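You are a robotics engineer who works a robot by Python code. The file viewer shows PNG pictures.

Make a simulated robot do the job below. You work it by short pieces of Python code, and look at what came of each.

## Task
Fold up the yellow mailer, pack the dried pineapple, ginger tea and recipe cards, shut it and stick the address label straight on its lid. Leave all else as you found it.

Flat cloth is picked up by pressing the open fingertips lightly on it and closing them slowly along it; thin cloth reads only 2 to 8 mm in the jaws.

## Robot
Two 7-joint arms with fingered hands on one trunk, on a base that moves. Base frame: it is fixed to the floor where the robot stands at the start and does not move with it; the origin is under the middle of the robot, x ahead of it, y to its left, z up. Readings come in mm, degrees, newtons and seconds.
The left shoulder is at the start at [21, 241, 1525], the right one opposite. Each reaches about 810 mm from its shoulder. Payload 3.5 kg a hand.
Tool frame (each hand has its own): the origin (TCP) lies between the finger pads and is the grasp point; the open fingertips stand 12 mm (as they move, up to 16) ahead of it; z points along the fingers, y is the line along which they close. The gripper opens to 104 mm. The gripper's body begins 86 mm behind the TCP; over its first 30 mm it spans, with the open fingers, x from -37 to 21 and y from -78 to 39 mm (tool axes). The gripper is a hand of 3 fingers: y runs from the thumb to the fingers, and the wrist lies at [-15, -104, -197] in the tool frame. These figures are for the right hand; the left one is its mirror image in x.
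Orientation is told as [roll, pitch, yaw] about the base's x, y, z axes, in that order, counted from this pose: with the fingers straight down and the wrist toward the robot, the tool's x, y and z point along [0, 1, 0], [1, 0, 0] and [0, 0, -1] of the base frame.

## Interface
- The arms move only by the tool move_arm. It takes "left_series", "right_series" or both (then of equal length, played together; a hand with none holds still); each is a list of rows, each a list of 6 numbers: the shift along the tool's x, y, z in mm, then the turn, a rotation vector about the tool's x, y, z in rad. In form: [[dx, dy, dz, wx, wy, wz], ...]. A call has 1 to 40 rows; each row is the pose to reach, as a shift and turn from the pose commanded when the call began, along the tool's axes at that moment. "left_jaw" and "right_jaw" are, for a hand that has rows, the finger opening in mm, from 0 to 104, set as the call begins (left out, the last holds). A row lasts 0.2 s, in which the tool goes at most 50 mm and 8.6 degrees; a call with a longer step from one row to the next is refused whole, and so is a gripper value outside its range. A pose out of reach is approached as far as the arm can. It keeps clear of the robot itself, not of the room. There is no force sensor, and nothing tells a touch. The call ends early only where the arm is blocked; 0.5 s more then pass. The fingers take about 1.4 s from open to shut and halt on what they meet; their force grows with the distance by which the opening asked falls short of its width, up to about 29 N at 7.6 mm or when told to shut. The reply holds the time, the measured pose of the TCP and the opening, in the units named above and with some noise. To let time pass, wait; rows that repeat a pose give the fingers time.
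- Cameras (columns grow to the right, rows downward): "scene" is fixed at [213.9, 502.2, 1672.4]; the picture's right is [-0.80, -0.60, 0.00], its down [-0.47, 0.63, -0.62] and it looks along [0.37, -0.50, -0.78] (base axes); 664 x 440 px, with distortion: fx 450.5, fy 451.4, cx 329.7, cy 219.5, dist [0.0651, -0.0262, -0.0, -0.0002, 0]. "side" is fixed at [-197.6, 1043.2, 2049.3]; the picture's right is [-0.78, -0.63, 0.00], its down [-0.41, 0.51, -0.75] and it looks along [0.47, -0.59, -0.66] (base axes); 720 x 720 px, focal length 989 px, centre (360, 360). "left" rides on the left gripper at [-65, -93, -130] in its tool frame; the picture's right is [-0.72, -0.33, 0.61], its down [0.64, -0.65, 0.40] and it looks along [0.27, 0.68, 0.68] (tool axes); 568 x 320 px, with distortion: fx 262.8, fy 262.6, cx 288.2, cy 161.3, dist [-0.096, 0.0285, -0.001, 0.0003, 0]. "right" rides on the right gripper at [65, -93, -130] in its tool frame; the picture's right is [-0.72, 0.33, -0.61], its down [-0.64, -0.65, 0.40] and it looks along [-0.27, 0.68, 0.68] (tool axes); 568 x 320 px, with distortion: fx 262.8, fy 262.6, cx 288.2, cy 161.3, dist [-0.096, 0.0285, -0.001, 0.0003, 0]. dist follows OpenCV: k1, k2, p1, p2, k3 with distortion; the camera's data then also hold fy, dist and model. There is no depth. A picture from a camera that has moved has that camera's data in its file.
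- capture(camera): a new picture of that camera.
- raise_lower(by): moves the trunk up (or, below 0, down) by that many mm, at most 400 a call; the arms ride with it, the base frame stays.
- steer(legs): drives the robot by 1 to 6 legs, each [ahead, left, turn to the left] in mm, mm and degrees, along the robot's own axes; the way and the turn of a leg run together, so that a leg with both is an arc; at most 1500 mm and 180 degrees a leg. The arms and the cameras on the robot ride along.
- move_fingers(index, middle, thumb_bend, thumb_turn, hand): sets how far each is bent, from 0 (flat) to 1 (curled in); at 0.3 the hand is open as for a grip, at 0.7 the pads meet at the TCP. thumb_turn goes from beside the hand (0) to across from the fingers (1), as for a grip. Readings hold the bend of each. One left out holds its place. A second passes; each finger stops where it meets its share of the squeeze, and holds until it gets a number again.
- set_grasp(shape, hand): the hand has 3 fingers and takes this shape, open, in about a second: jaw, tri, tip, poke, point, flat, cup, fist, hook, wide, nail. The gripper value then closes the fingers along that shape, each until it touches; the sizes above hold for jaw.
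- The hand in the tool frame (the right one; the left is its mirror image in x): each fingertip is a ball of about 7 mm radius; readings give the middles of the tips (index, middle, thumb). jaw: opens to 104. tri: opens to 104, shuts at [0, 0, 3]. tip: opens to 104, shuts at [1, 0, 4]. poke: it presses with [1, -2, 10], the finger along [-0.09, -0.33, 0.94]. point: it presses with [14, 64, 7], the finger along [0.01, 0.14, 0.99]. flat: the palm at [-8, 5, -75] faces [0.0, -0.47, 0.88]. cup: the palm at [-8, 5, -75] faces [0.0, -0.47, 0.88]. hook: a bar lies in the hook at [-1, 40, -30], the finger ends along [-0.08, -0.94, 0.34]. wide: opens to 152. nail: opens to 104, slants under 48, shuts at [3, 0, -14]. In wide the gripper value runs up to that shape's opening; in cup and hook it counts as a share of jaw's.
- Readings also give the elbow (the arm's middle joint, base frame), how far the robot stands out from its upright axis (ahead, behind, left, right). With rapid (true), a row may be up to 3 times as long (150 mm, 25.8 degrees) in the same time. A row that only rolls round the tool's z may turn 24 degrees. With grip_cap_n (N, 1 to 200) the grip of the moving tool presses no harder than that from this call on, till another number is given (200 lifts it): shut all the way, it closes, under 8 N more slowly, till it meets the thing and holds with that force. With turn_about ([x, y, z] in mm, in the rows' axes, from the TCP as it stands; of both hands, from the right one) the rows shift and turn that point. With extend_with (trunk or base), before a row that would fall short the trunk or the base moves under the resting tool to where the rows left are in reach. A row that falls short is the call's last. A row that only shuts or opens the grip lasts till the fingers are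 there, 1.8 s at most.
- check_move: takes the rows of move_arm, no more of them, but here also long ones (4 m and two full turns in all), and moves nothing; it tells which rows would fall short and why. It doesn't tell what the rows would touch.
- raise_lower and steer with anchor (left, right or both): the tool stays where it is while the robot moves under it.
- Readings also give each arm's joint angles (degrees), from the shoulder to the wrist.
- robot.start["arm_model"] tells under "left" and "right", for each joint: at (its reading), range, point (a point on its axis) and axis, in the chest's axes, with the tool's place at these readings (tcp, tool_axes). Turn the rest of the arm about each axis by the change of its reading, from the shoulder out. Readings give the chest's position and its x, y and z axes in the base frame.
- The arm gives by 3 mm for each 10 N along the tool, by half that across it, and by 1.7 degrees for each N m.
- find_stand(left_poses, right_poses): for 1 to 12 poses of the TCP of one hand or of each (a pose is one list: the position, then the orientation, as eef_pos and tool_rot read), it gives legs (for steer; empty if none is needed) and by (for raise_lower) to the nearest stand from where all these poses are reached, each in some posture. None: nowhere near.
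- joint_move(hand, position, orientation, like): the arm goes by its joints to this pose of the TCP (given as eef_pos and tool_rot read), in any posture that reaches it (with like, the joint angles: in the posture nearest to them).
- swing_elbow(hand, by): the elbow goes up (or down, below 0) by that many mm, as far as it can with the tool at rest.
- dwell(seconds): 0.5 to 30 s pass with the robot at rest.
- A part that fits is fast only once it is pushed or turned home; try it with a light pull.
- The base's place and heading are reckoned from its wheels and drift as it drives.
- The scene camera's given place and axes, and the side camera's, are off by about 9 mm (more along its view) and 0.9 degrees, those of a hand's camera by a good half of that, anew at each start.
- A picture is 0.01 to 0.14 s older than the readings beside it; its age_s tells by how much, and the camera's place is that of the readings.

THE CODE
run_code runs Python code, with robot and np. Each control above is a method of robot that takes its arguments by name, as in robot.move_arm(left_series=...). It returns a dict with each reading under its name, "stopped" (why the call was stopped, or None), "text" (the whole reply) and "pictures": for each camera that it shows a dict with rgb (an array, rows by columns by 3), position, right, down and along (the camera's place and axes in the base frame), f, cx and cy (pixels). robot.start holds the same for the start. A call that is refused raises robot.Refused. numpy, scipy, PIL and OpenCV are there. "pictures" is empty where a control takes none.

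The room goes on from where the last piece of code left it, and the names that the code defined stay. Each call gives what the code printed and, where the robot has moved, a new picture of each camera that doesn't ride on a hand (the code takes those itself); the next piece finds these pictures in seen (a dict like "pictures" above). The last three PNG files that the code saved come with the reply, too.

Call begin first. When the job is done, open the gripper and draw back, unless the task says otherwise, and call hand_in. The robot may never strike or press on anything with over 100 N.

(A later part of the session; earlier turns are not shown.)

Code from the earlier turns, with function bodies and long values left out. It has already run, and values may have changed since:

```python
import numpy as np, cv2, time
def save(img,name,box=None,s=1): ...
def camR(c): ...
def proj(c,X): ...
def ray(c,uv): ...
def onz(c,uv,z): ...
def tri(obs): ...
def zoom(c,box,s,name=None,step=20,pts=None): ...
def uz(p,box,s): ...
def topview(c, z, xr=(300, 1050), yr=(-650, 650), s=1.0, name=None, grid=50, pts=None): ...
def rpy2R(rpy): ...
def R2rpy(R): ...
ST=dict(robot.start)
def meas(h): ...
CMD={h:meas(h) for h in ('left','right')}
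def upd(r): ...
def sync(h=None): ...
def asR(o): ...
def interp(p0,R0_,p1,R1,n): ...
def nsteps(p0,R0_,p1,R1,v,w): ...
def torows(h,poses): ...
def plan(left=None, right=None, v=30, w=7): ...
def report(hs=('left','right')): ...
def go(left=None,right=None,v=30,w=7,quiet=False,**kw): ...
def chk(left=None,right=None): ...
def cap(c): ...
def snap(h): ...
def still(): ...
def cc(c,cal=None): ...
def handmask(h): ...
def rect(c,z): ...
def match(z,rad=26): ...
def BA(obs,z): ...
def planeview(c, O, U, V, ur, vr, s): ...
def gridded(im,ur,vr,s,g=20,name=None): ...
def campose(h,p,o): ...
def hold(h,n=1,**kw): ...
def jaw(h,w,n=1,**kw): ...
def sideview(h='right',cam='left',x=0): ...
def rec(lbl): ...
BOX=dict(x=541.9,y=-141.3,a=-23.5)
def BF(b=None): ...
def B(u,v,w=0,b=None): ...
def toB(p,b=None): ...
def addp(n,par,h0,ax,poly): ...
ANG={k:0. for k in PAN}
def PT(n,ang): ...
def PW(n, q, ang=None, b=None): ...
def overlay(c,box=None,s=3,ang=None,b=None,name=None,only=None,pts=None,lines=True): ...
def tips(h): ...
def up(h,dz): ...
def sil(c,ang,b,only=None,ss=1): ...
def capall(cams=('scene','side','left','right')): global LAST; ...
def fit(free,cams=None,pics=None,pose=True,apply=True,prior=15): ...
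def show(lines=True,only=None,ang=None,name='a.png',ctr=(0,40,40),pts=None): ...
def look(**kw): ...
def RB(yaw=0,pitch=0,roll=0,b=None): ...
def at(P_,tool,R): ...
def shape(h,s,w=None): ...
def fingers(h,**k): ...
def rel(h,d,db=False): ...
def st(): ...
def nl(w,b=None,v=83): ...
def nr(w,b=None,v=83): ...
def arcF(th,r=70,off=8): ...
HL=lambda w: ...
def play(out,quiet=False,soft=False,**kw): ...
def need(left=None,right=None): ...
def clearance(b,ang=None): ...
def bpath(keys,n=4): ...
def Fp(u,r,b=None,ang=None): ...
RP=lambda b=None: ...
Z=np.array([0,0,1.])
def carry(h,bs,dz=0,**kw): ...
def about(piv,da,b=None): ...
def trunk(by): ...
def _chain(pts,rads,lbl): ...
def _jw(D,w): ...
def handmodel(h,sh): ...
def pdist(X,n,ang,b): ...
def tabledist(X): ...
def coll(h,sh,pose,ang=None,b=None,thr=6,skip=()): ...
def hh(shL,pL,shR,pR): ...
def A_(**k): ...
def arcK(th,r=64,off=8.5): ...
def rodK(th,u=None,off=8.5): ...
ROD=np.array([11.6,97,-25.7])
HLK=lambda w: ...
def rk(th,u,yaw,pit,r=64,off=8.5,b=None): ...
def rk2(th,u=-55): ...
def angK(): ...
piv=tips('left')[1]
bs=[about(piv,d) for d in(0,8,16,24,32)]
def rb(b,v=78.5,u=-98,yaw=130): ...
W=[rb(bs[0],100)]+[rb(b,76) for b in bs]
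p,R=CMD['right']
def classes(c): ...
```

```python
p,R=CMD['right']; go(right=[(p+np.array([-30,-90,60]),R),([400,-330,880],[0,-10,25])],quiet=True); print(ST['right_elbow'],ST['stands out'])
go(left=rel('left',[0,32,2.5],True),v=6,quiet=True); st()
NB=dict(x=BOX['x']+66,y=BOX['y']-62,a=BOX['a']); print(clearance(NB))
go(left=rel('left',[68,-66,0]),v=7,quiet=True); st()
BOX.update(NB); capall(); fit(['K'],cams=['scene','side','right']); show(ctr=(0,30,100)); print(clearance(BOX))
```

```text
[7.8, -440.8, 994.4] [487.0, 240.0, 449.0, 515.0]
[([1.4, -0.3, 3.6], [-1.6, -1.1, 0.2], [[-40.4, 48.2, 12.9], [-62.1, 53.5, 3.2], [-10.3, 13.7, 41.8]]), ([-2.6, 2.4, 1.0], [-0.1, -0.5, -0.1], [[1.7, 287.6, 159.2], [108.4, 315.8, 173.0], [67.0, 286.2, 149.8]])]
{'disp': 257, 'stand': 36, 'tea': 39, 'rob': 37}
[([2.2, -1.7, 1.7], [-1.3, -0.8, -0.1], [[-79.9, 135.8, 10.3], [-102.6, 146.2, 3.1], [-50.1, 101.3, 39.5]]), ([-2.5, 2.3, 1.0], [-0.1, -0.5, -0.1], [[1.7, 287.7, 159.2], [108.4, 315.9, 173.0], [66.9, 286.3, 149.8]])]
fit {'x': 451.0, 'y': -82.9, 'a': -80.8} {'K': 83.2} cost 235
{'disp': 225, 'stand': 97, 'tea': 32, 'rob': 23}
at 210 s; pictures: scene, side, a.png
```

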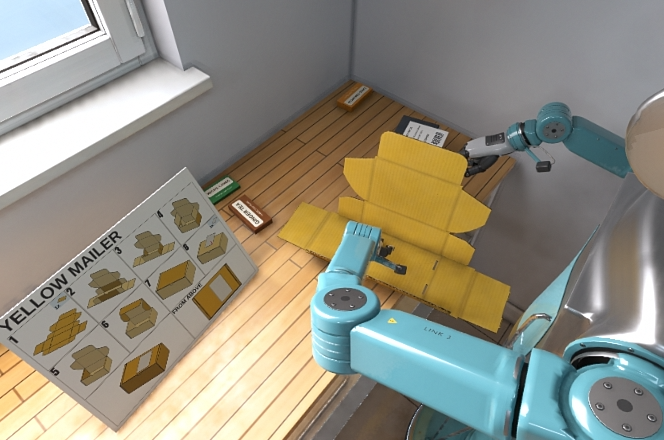

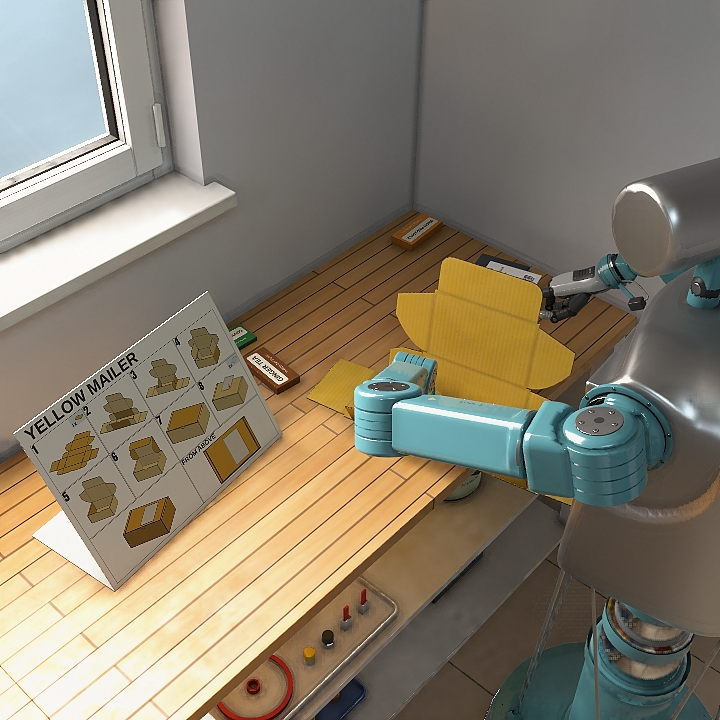

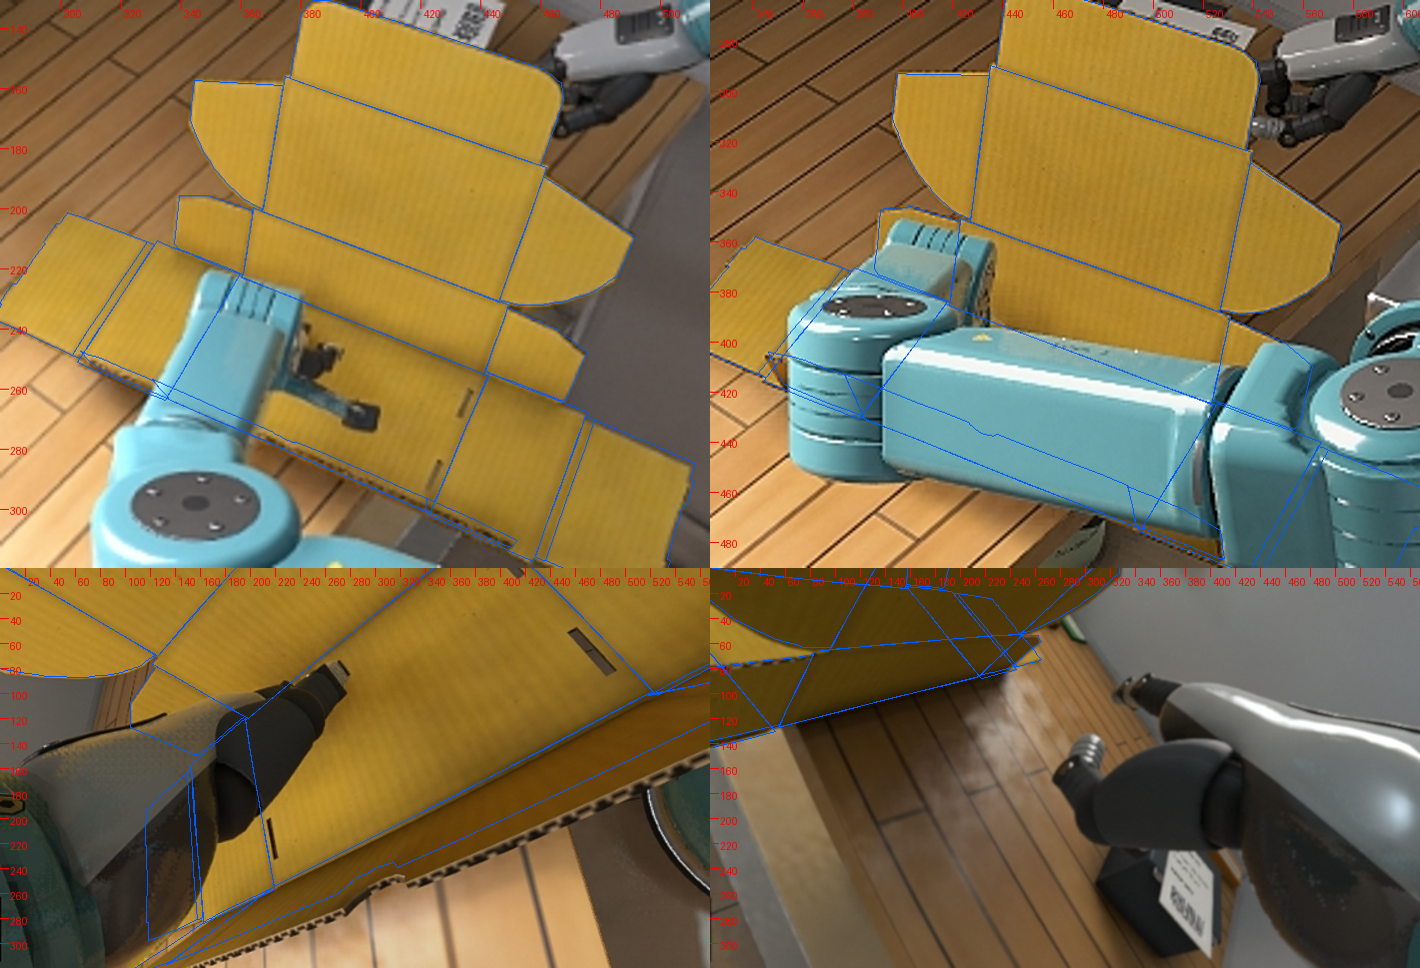

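```python
go(left=[rel('left',[0,-12,8],True),rel('left',[0,-40,130],True)],quiet=True)
go(left=([440,170,930],[0,-15,-65]),quiet=True)
shape('left','jaw',50)
ANG['F']=60
for i in range(2):
    capall(); fit(['K','F']); print(ST['clock'])
    if i==0: upd(robot.dwell(seconds=30))
show(ctr=(0,30,100))
```

```text
left jaw [0.52, 0.51, 0.51, 1.0] [[-6.6, 31.3, 3.6], [11.9, 30.4, 3.4], [-0.6, -30.2, 3.2]]
fit {'x': 447.1, 'y': -73.9, 'a': -78.3} {'K': 82.8, 'F': 65.4} cost 316
215.4
fit {'x': 447.1, 'y': -73.9, 'a': -78.3} {'K': 82.8, 'F': 65.4} cost 314
245.4
at 245 s; pictures: scene, side, a.png
```

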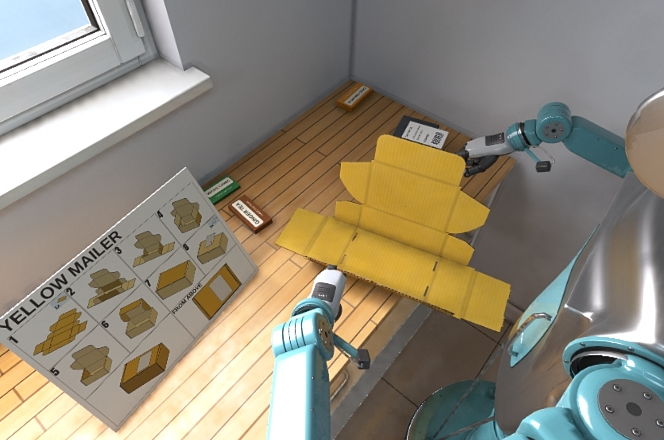

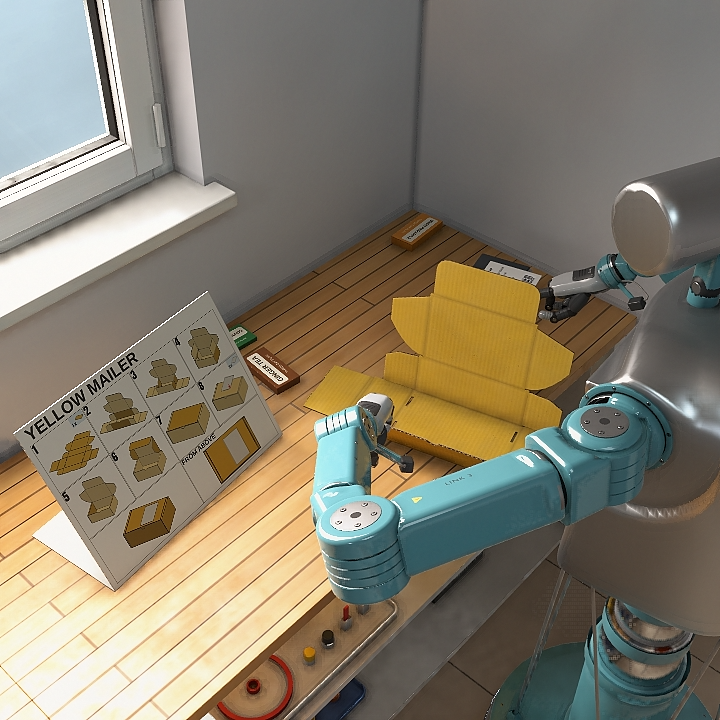

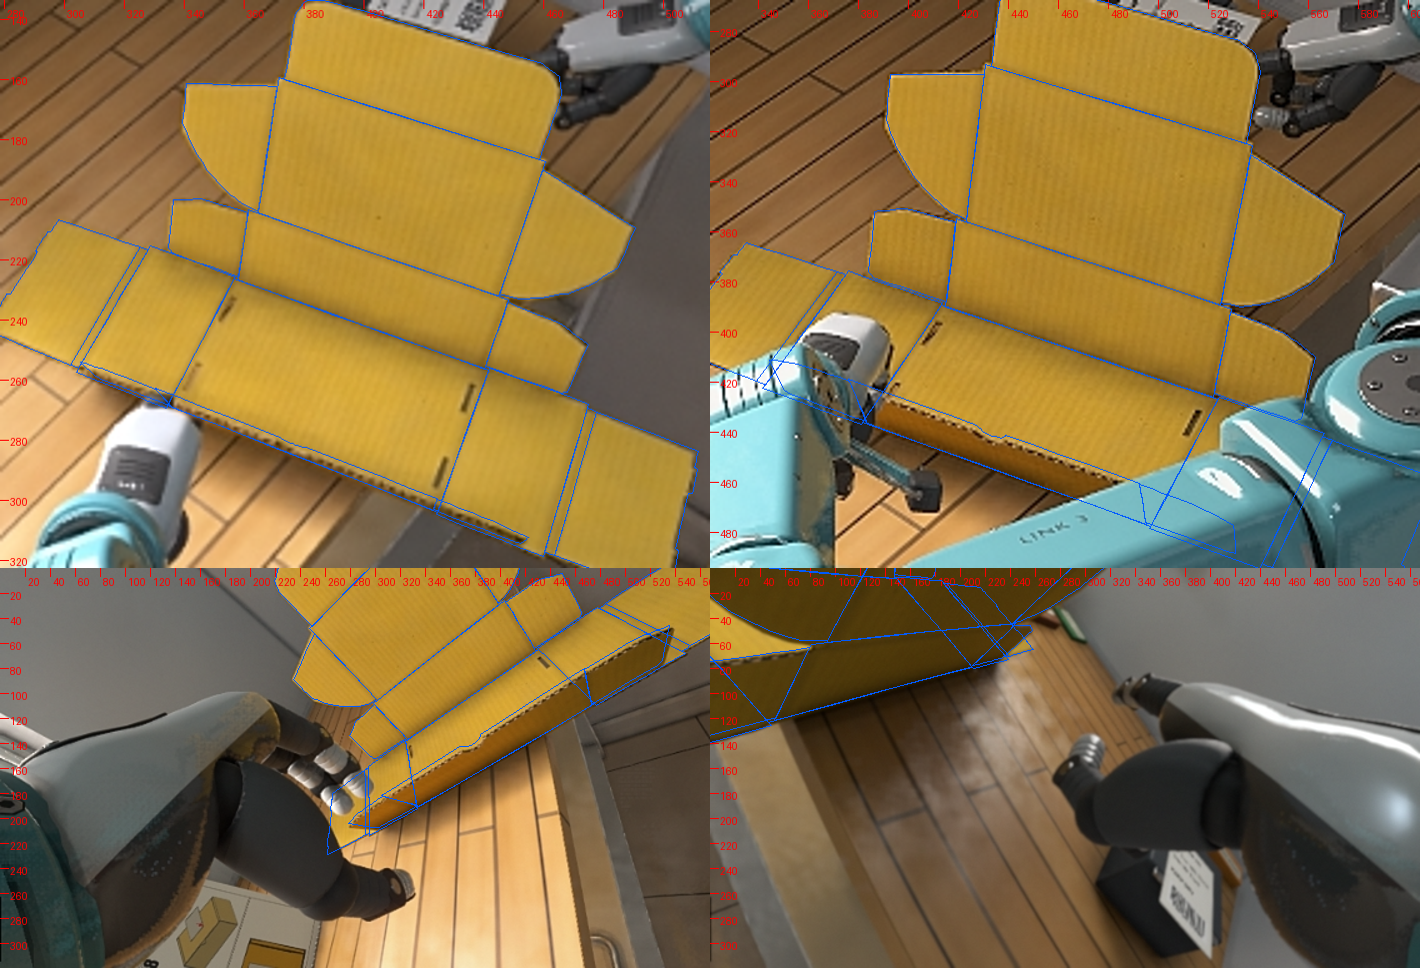

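```python
go(right=([350,-380,880],[0,-15,20]),quiet=True)
keys=[dict(BOX),dict(x=448,y=-55,a=-50),dict(x=460,y=-15,a=-8)]
print([clearance(b) for b in bpath(keys)])
RP=lambda b=None:RB(0,-14,b=b)
ok=need(left=[(Fp(-45,55)+70*Z,RP()),(Fp(-45,55),RP())]+[(Fp(-45,55,b),RP(b)) for b in keys[1:]])
if ok:
    go(left=[(Fp(-45,55)+75*Z,RP())],left_jaw=50,quiet=True)
    go(left=(Fp(-45,55),RP()),v=15,quiet=True)
    jaw('left',0,grip_cap_n=26); print(ST['left_grip_width'],ST['left_fingertips'])
    carry('left',bpath(keys[:2]),dz=2)
    capall(); fit(['F'],cams=['scene','side','right']); show(ctr=(0,30,100))
```

```text
[{'disp': 239, 'stand': 40, 'tea': 31, 'rob': 37}, {'disp': 238, 'stand': 22, 'tea': 29, 'rob': 57}, {'disp': 232, 'stand': 22, 'tea': 45, 'rob': 82}, {'disp': 228, 'stand': 20, 'tea': 66, 'rob': 112}, {'disp': 207, 'stand': 11, 'tea': 115, 'rob': 136}, {'disp': 185, 'stand': 41, 'tea': 147, 'rob': 160}, {'disp': 141, 'stand': 78, 'tea': 172, 'rob': 183}, {'disp': 116, 'stand': 112, 'tea': 184, 'rob': 200}]
0.1 [[-6.2, 3.5, 2.9], [11.8, 2.9, 4.9], [0.0, -9.8, 2.4]]
left [423.7  45.2 814.7] [  0.  -14.1 -50.2] err [ 0.9  0.1 -0.6] [-0.1 -0.1 -0.2] w 0.1
fit {'x': 437.9, 'y': -54.1, 'a': -54.2} {'F': 62.2} cost 201
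at 255 s; pictures: scene, side, a.png
```

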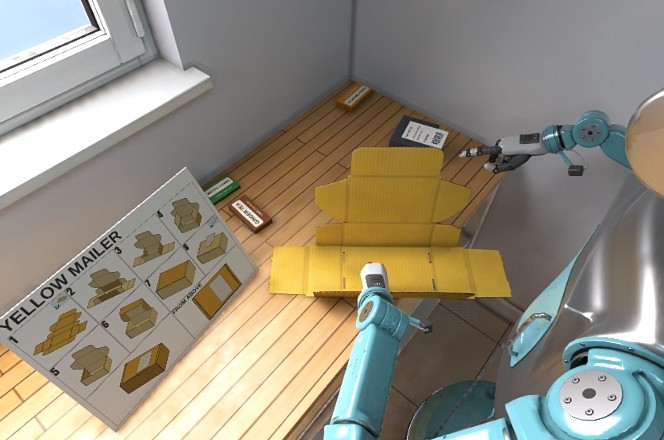

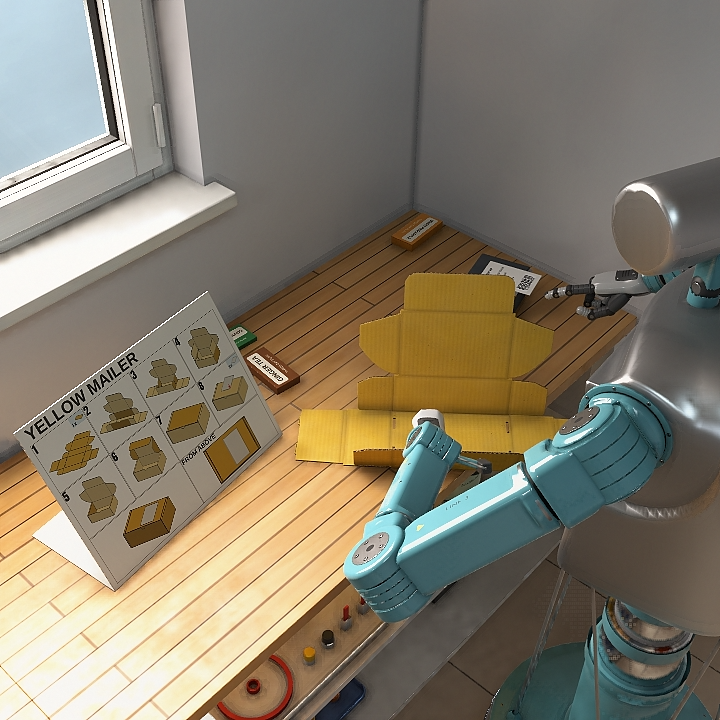

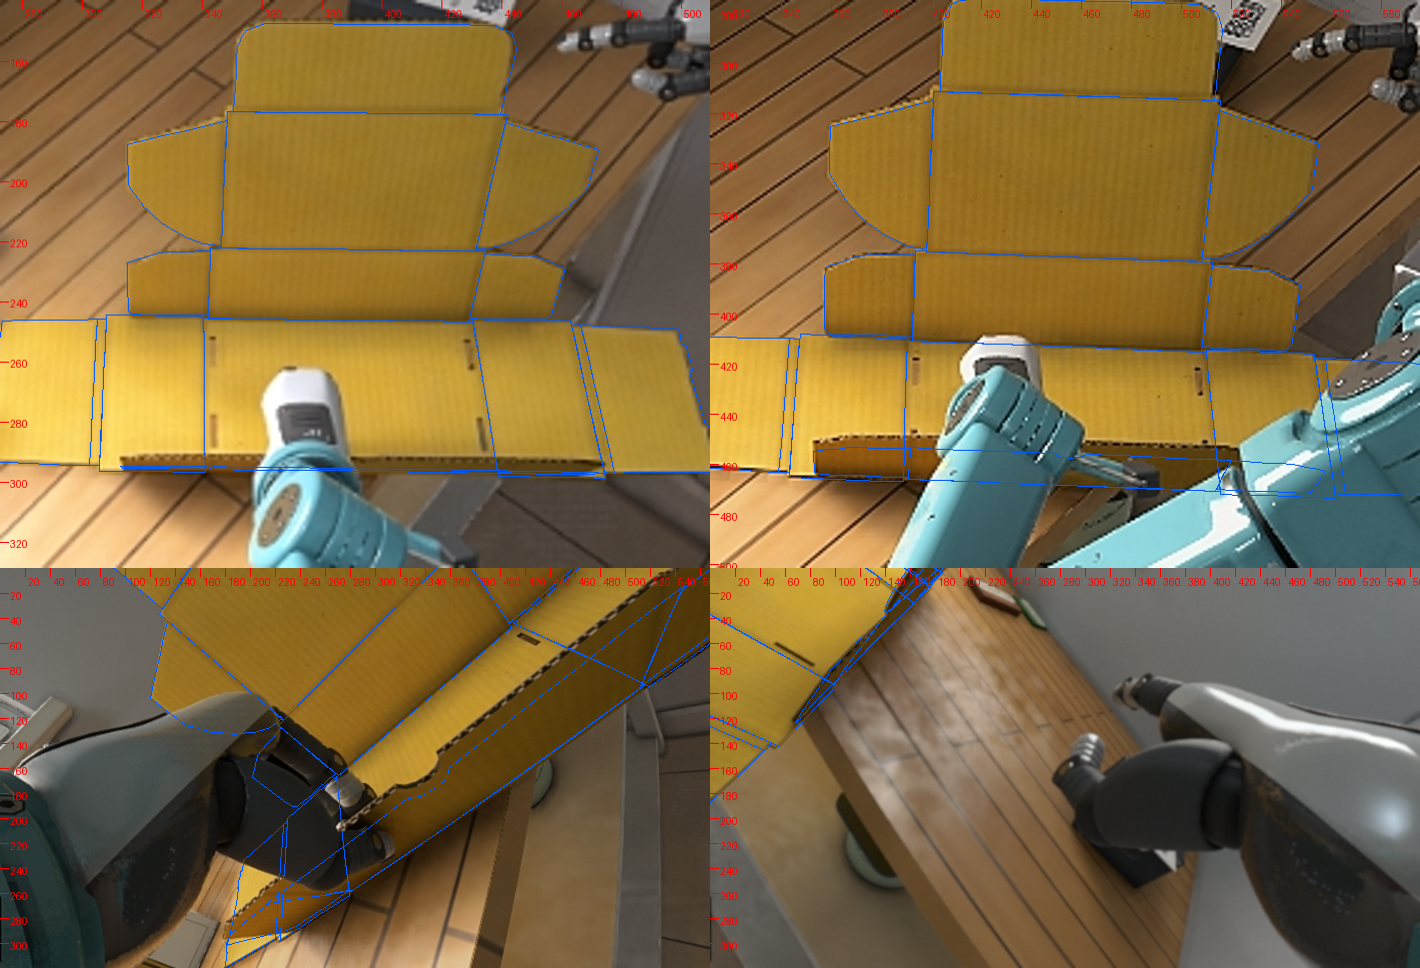

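```python
ANG['F']=67
tgt=dict(x=470,y=-10,a=-6)
o,M=BF(); p,R=CMD['left']; ok=need(left=(BF(tgt)[0]+BF(tgt)[1]@M.T@(p-o),BF(tgt)[1]@M.T@R))
if ok:
    carry('left',bpath([dict(BOX),dict(x=452,y=-35,a=-30),tgt]))
    jaw('left',45,grip_cap_n=200); go(left=rel('left',[0,0,70]),quiet=True); go(left=([420,130,900],[0,-10,-45]),quiet=True)
    capall(); fit(['F','K']); show(ctr=(0,30,100))
```

```text
left [386.2  45.5 814.6] [  0.1 -14.3  -1.8] err [ 0.2  0.7 -0.7] [ 0.1 -0.3 -0. ] w 0.1
fit {'x': 469.1, 'y': -6.8, 'a': -3.9} {'F': 66.3, 'K': 82.5} cost 481
at 265 s; pictures: scene, side, a.png
```

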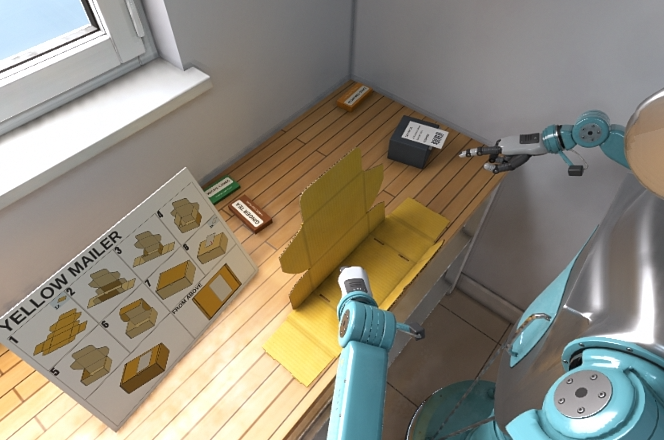

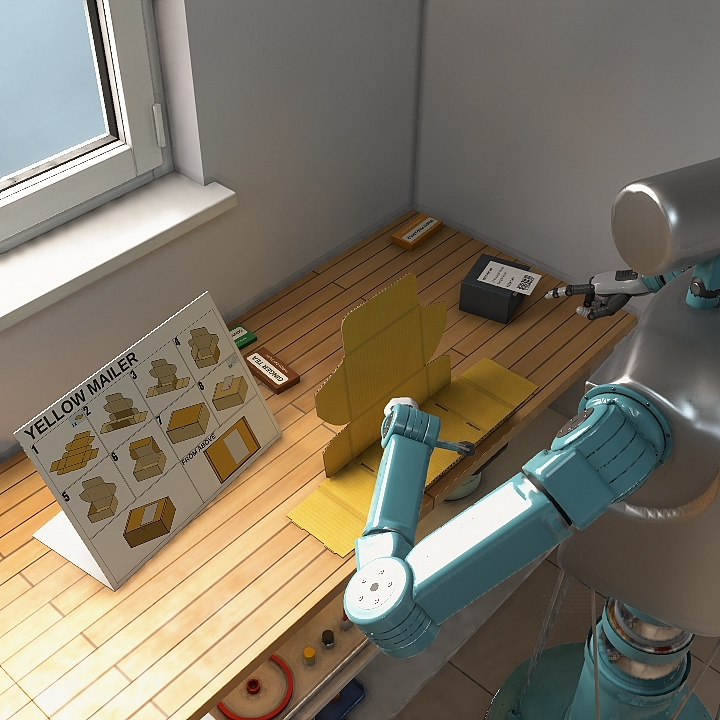

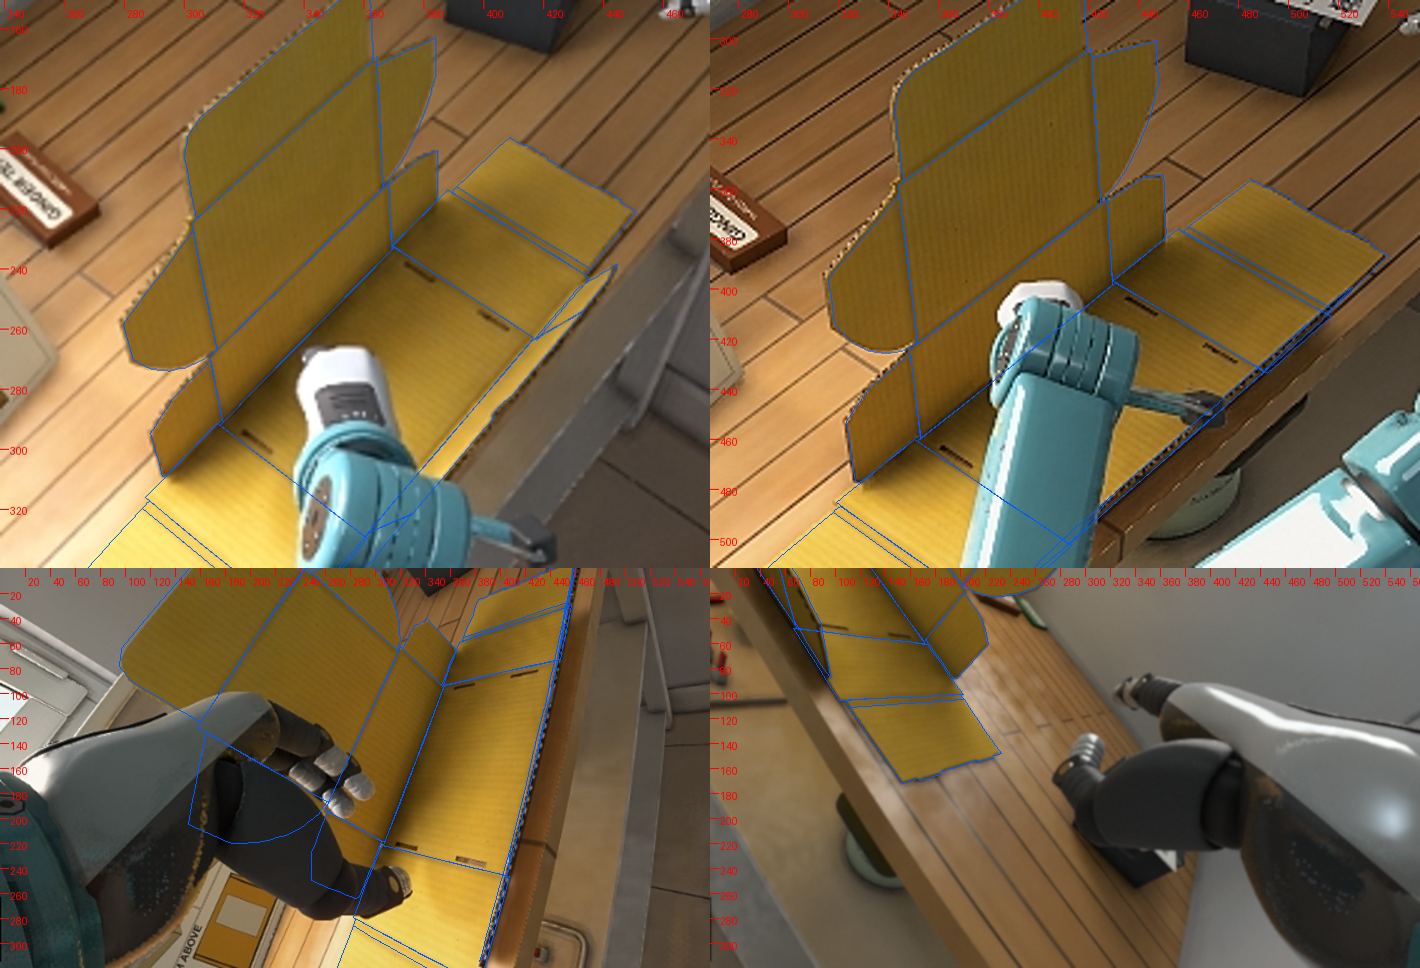

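```python
HL=lambda w:(B(-25,33,w),RB(-68))
TJ=np.array([0,5,4.])
def pf(th,yaw,pit,u=45,r=62,off=9): return at(B(u,*arcF(th,r,off)),TJ,RB(yaw,pit))
print(coll('left',70,HL(8),A_(F=133),skip=('base','table'),thr=12))
for yaw,pit in((35,-25),(45,-25),(55,-25)):
    print(yaw,pit,[coll('right',0,pf(t,yaw,pit),A_(F=t)) for t in(66,100,133)],hh(70,HL(8),0,pf(133,yaw,pit)))
    print(need(right=[pf(50,yaw,pit),pf(90,yaw,pit),pf(133,yaw,pit)]))
```

```text
{'K:mid1': -1, 'lid:mid0': 12, 'lid:palm0': 11}
35 -25 [{'F:ind1': -1, 'F:mid2': -7}, {'F:ind2': 4, 'F:mid2': -8}, {'F:ind2': 3, 'F:mid2': -4, 'F:thu2': 4}] (42, 'palm0', 'mid0')
True
45 -25 [{'F:ind1': 0, 'F:mid2': -6}, {'F:ind2': 5, 'F:mid2': -8}, {'F:ind2': 4, 'F:mid2': -5, 'F:thu2': 3}] (40, 'palm0', 'mid0')
True
55 -25 [{'F:ind1': 1, 'F:mid2': -7}, {'F:ind2': 6, 'F:mid2': -8, 'F:thu2': 5}, {'F:ind2': 4, 'F:mid2': -6, 'F:thu2': 2}] (39, 'palm0', 'mid0')
True
at 265 s; pictures: scene, side
```

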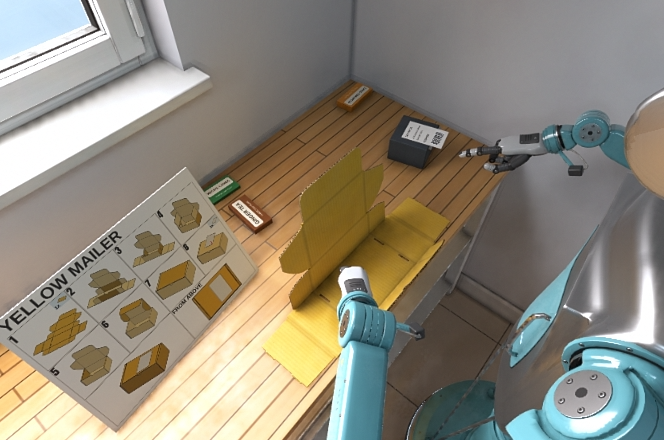

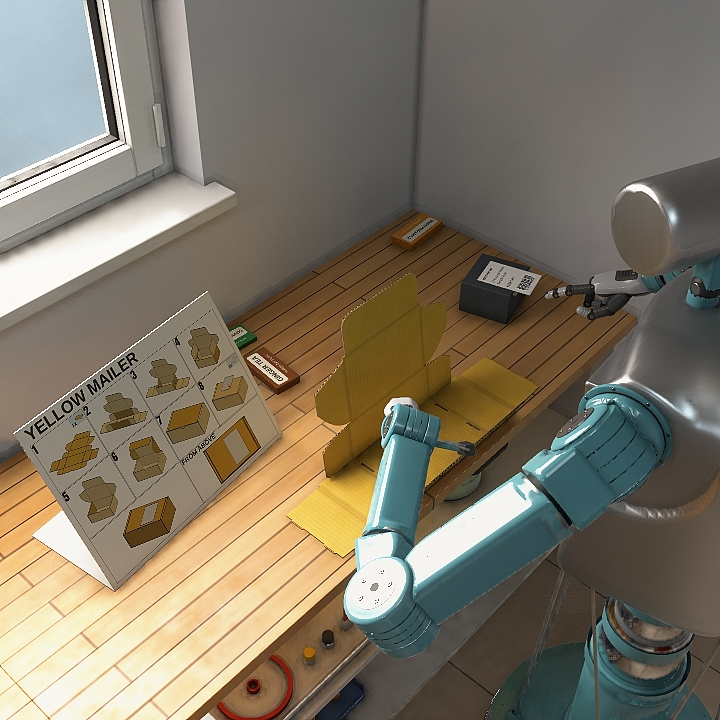

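```python
HL=lambda w:(B(-22,27,w),RB(-72))
TJ=np.array([-11,4,4.])
shape('right','jaw',0)
def pf(th,r=62,off=8.5): return at(B(35,*arcF(th,r,off)),TJ,RB(35,-25))
print(coll('left',70,HL(8),A_(F=133),skip=('base','table'),thr=12),[coll('right',0,pf(t),A_(F=t)) for t in(66,100,133)],hh(70,HL(8),0,pf(133)))
p0=pf(45)
go(left=[(B(-60,10,130),RB(-65)),HL(100),HL(16)],right=[(p0[0]+[-10,-120,50],p0[1]),(p0[0]+[-20,0,10],p0[1]),p0],left_jaw=70,quiet=True)
go(left=HL(5.5),v=5,quiet=True); st()
def angF(i=1):
    t=toB(tips('right')[i]); r=np.hypot(t[1]+70,t[2]); return round(np.degrees(np.arctan2(t[2],-t[1]-70)+np.arcsin(8/r)),1),round(r,1)
go(right=[pf(t) for t in range(55,131,5)],v=8,quiet=True); st(); print(angF())
ANG['F']=angF()[0]; look(ctr=(0,0,60))
```

```text
right jaw [0.7, 0.71, 0.7, 1.0] [[6.0, 3.9, 4.0], [-10.4, 5.0, 3.3], [-0.5, -6.5, 2.5]]
{'K:mid1': 9} [{'F:ind1': 4, 'F:mid2': -8}, {'F:mid1': -7}, {'F:mid2': 0}] (28, 'palm0', 'mid0')
[([0.6, -1.7, 5.8], [-0.1, -0.2, 0.2], [[21.4, 35.6, 7.6], [16.0, 50.8, 7.6], [-62.0, 13.9, 7.9]]), ([-0.1, 0.5, 0.3], [-0.1, 0.0, -0.1], [[21.3, -131.2, 36.9], [34.2, -120.7, 38.3], [30.0, -129.0, 39.2]])]
[([1.3, -0.4, 4.9], [-0.4, -0.3, 0.3], [[20.1, 36.3, 6.9], [14.9, 51.7, 6.6], [-62.7, 15.2, 6.2]]), ([-1.1, 1.4, 2.2], [0.1, -0.0, -0.1], [[20.6, -49.0, 54.0], [33.4, -38.6, 55.3], [29.2, -46.9, 56.2]])]
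(np.float64(126.8), np.float64(63.6))
at 278 s; pictures: scene, side, a.png
```

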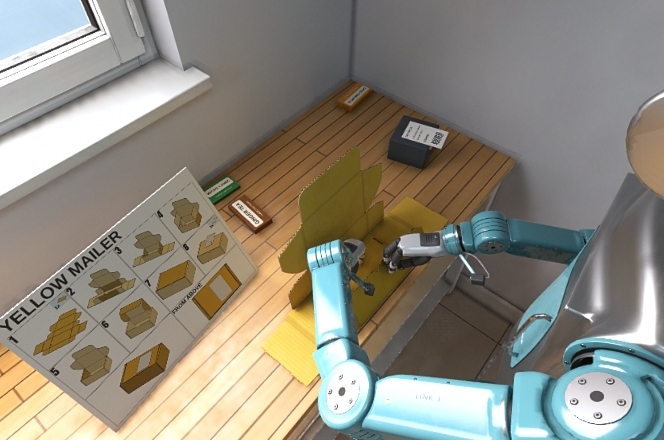

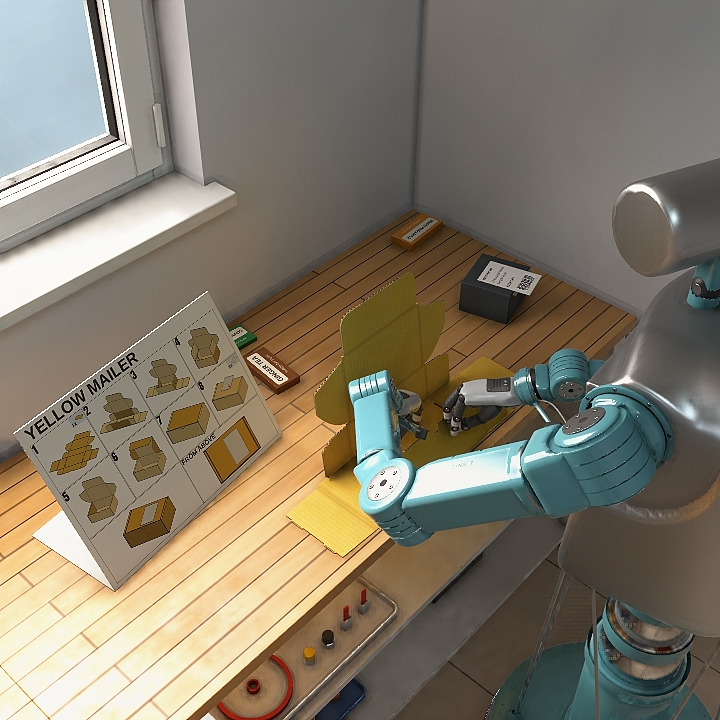

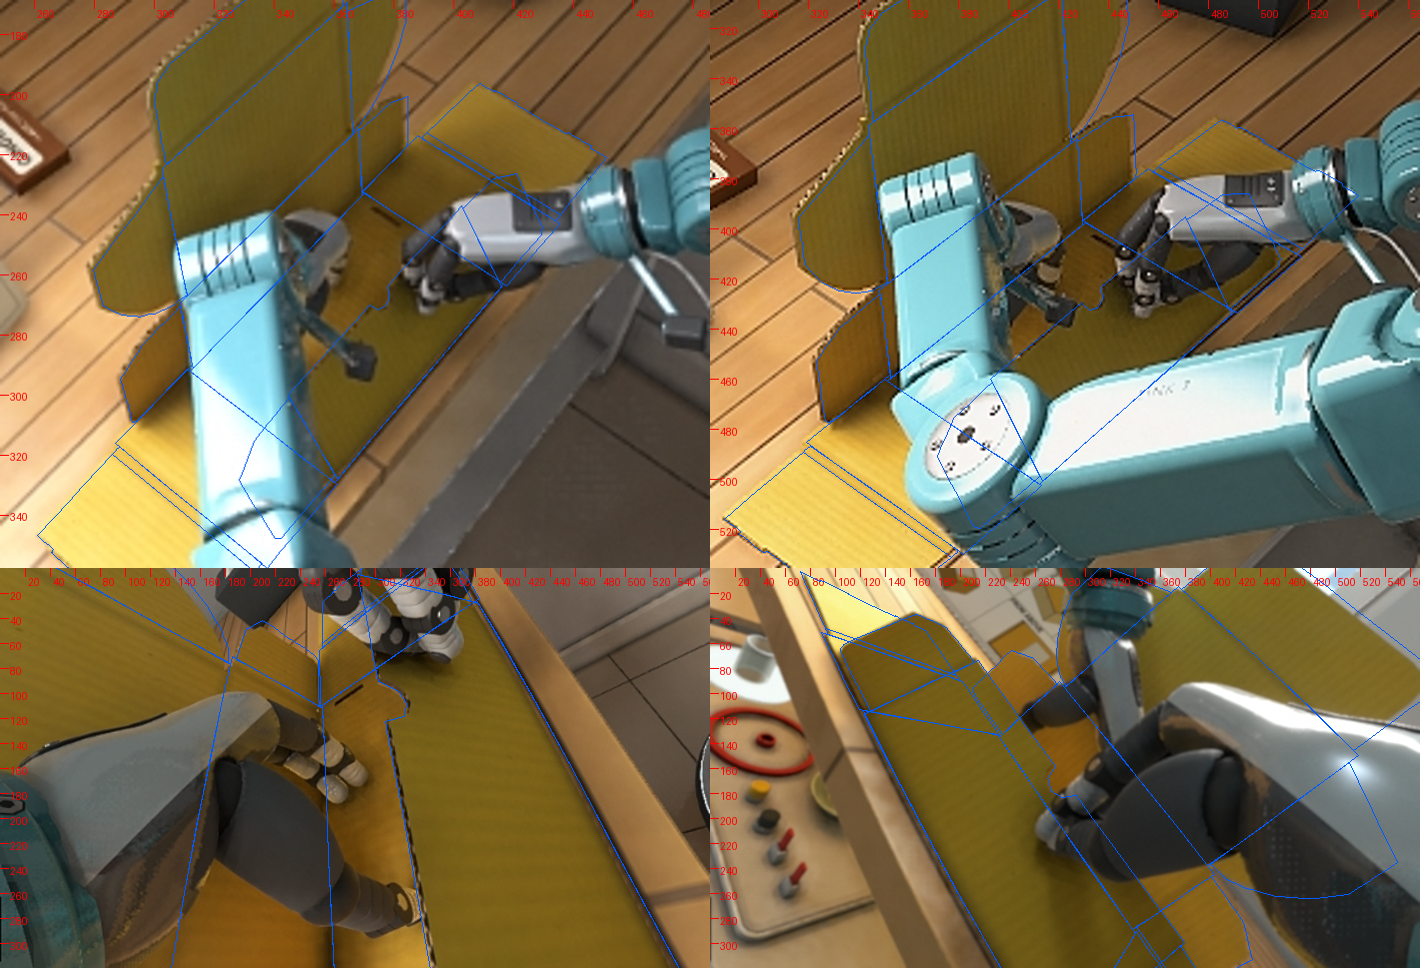

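```python
go(right=pf(134),v=4,quiet=True); print(angF())
go(right=[pf(t) for t in range(130,44,-10)],v=10,quiet=True)
go(right=rel('right',[-10,-110,60]),quiet=True)
ANG['F']=88; capall(); fit(['F','K']); show(ctr=(0,0,60))
```

```text
(np.float64(130.6), np.float64(63.0))
fit {'x': 471.9, 'y': -7.2, 'a': -3.5} {'F': 88.7, 'K': 82.3} cost 502
at 285 s; pictures: scene, side, a.png
```

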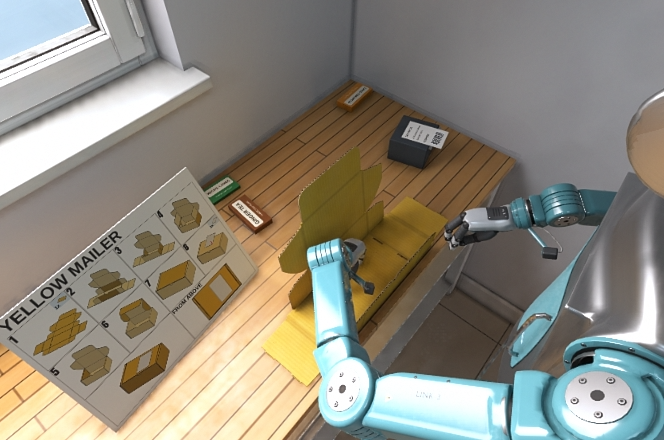

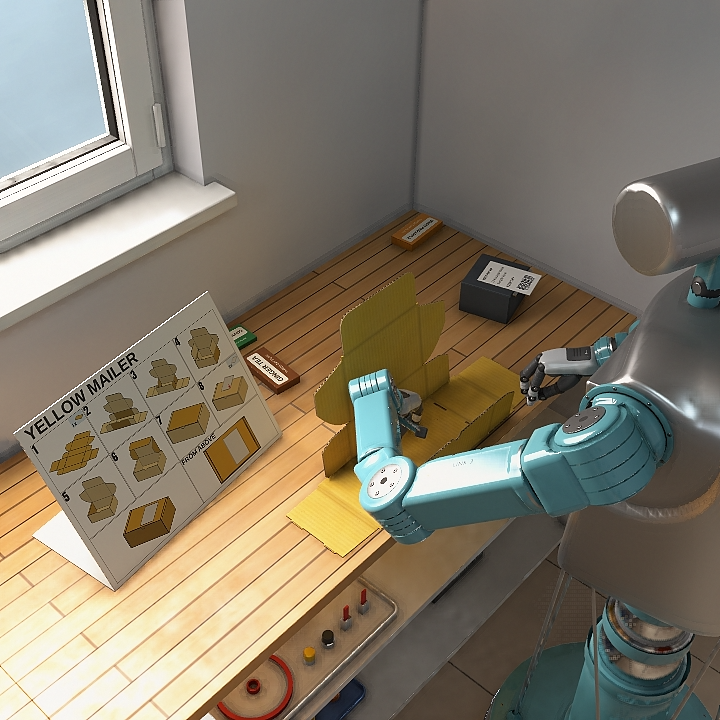

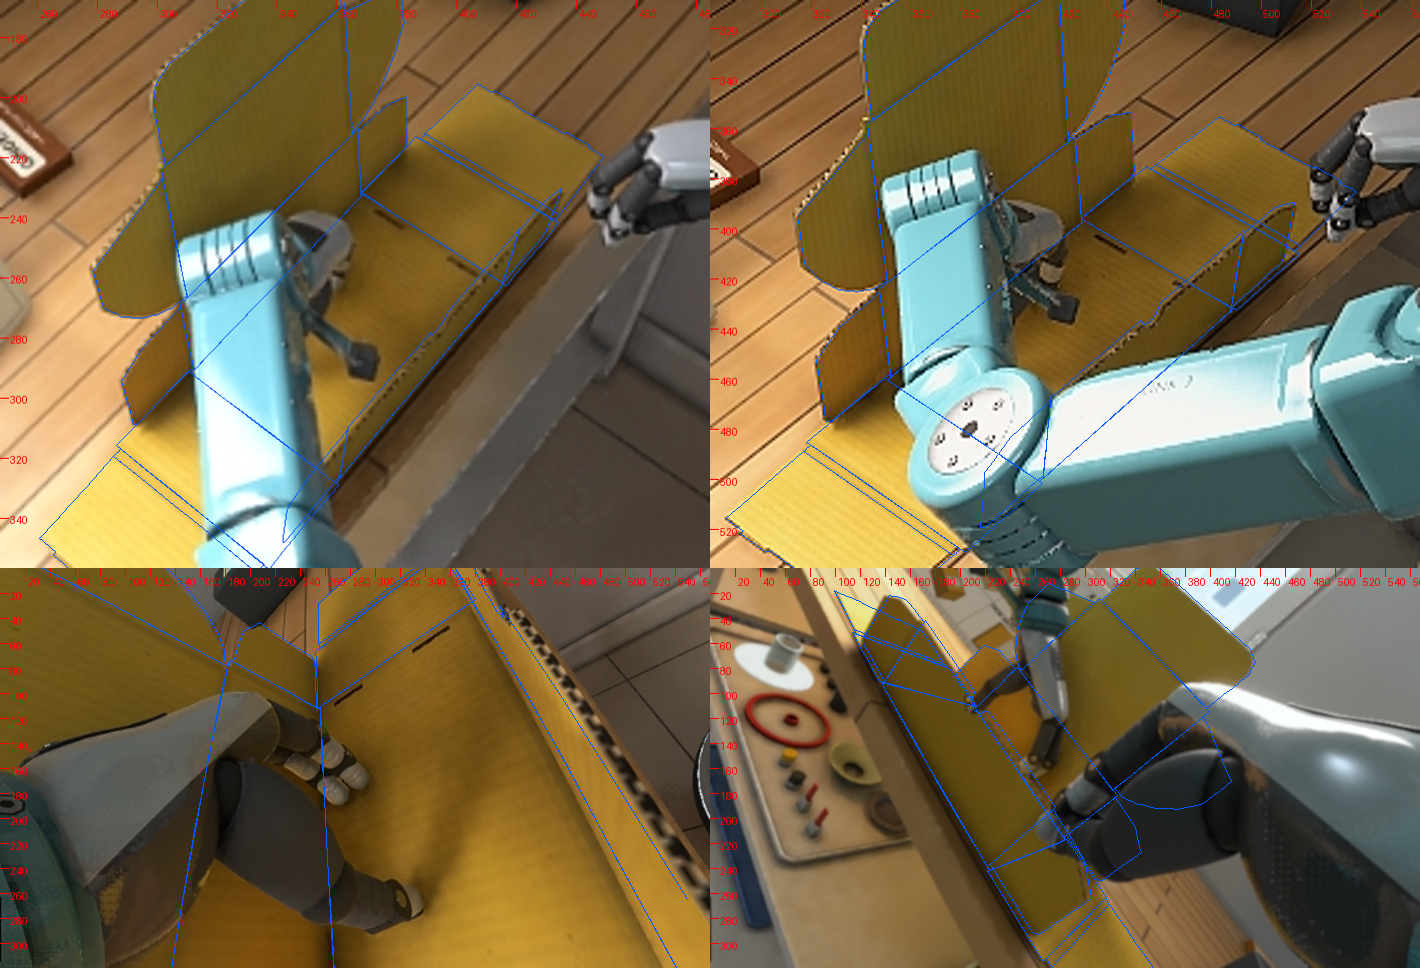

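```python
ANG['F']=88
def earp(side,wall,e,h=26,r=52,off=8.5):
    s=1 if side=='r' else -1; n='e'+wall+side
    P_=PW(n,[s*(108+r),(70+h)*(1 if wall=='K' else -1),-off],A_(**{n:e,'K':87,'F':89}))
    yaw=np.interp(e,[0,60,132],[108,95,78] if wall=='K' else [62,72,88])
    return at(P_,ROD*[s,1,1],RB(s*yaw,5))
HL=lambda w:(B(-42,3,w),RB(-80))
print(coll('left',70,HL(8),skip=('base','table'),thr=15))
for wall in 'FK':
    for e in(-15,0,30,60,90,110,132):
        print(wall,e,coll('right','rod',earp('r',wall,e),A_(**{'e'+wall+'r':max(e,0),'K':87,'eFr':90 if wall=='K' else max(e,0)}),thr=10),hh(70,HL(8),'rod',earp('r',wall,e))[0])
    print(need(right=[earp('r',wall,e) for e in(-15,60,132)]))
```

```text
{}
F -15 {} 166
F 0 {'eFr:ind2': 0} 162
F 30 {'eFr:ind2': 0} 145
F 60 {'eFr:ind2': 0} 122
F 90 {'eFr:ind2': 0} 95
F 110 {'eFr:ind2': 0} 79
F 132 {'eFr:ind2': 0} 67
True
K -15 {} 141
K 0 {'eKr:ind2': 0} 139
K 30 {'eKr:ind2': 0} 129
K 60 {'eKr:ind2': 0} 110
K 90 {'eKr:ind2': 0} 86
K 110 {'eKr:ind2': 0} 68
K 132 {'eKr:ind2': 1} 49
['right hand would fall short: row 1 (row 1: the arm is stretched; short by 30.0 mm and 7.0 degrees; another posture of the arm reaches the last pose; with extend_with the robot looks for a place from which the rows are in reach)']
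False
at 285 s; pictures: scene, side
```

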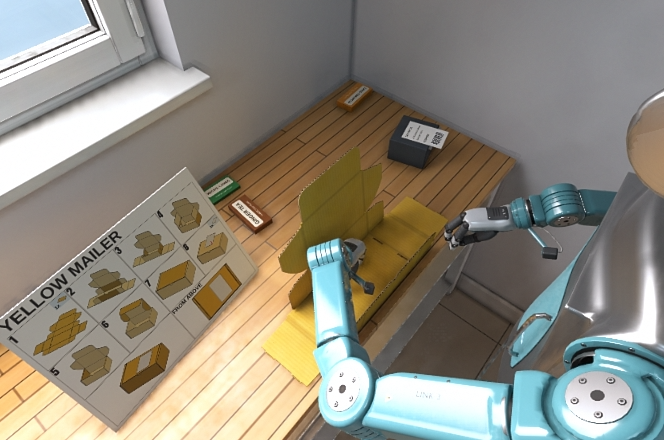

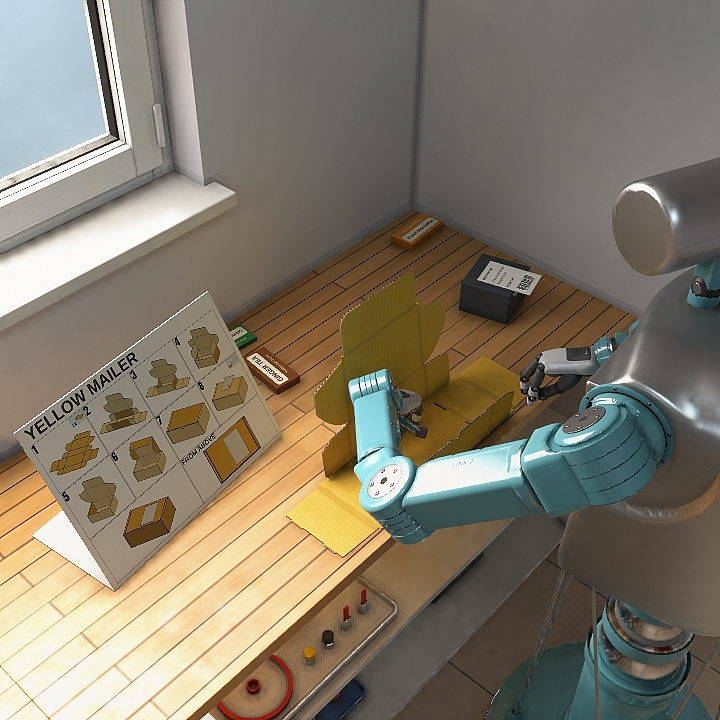

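```python
def rod(h):
    shape(h,'point'); fingers(h,index=0.0); upd(robot.dwell(seconds=1)); print(ST[h+'_fingertips'])
go(left=rel('left',[0,0,22]),quiet=True); go(left=HL(25),quiet=True); go(left=HL(5.5),v=6,quiet=True)
rod('right')
def ange(side,wall):
    h='right' if side=='r' else 'left'; s=1 if side=='r' else -1
    t=toB(tips(h)[0]); du=s*t[0]-108; dv=(70-t[1]) if wall=='K' else (t[1]+70); r=np.hypot(du,dv)
    return round(np.degrees(np.arctan2(dv,du)+np.arcsin(8/r)),1),round(r,1),round(t[2],1)
p0=earp('r','F',-20)
go(right=[(p0[0]+[-25,-20,40],p0[1]),p0],quiet=True)
go(right=[earp('r','F',e) for e in range(-10,131,10)],v=7,w=3,quiet=True); print(ange('r','F'),ST['right_elbow'],ST['stands out'])
ANG['eFr']=ange('r','F')[0]; look(ctr=(60,0,60))
```

```text
right point [0.27, 0.96, 1.0, 0.66] [[13.5, 64.6, -0.8], [-9.2, -7.3, -52.8], [19.2, 32.4, -27.3]]
right [0.02, 1.0, 0.99, 0.87] [[10.6, 94.4, -22.9], [-9.1, -6.5, -57.3], [17.0, 30.0, -26.0]]
[[11.9, 95.9, -25.3], [-9.1, -6.5, -57.3], [17.0, 30.0, -26.0]]
(np.float64(126.9), np.float64(60.0), np.float64(31.9)) [209.4, -413.3, 1010.6] [535.0, 240.0, 405.0, 490.0]
at 301 s; pictures: scene, side, a.png
```

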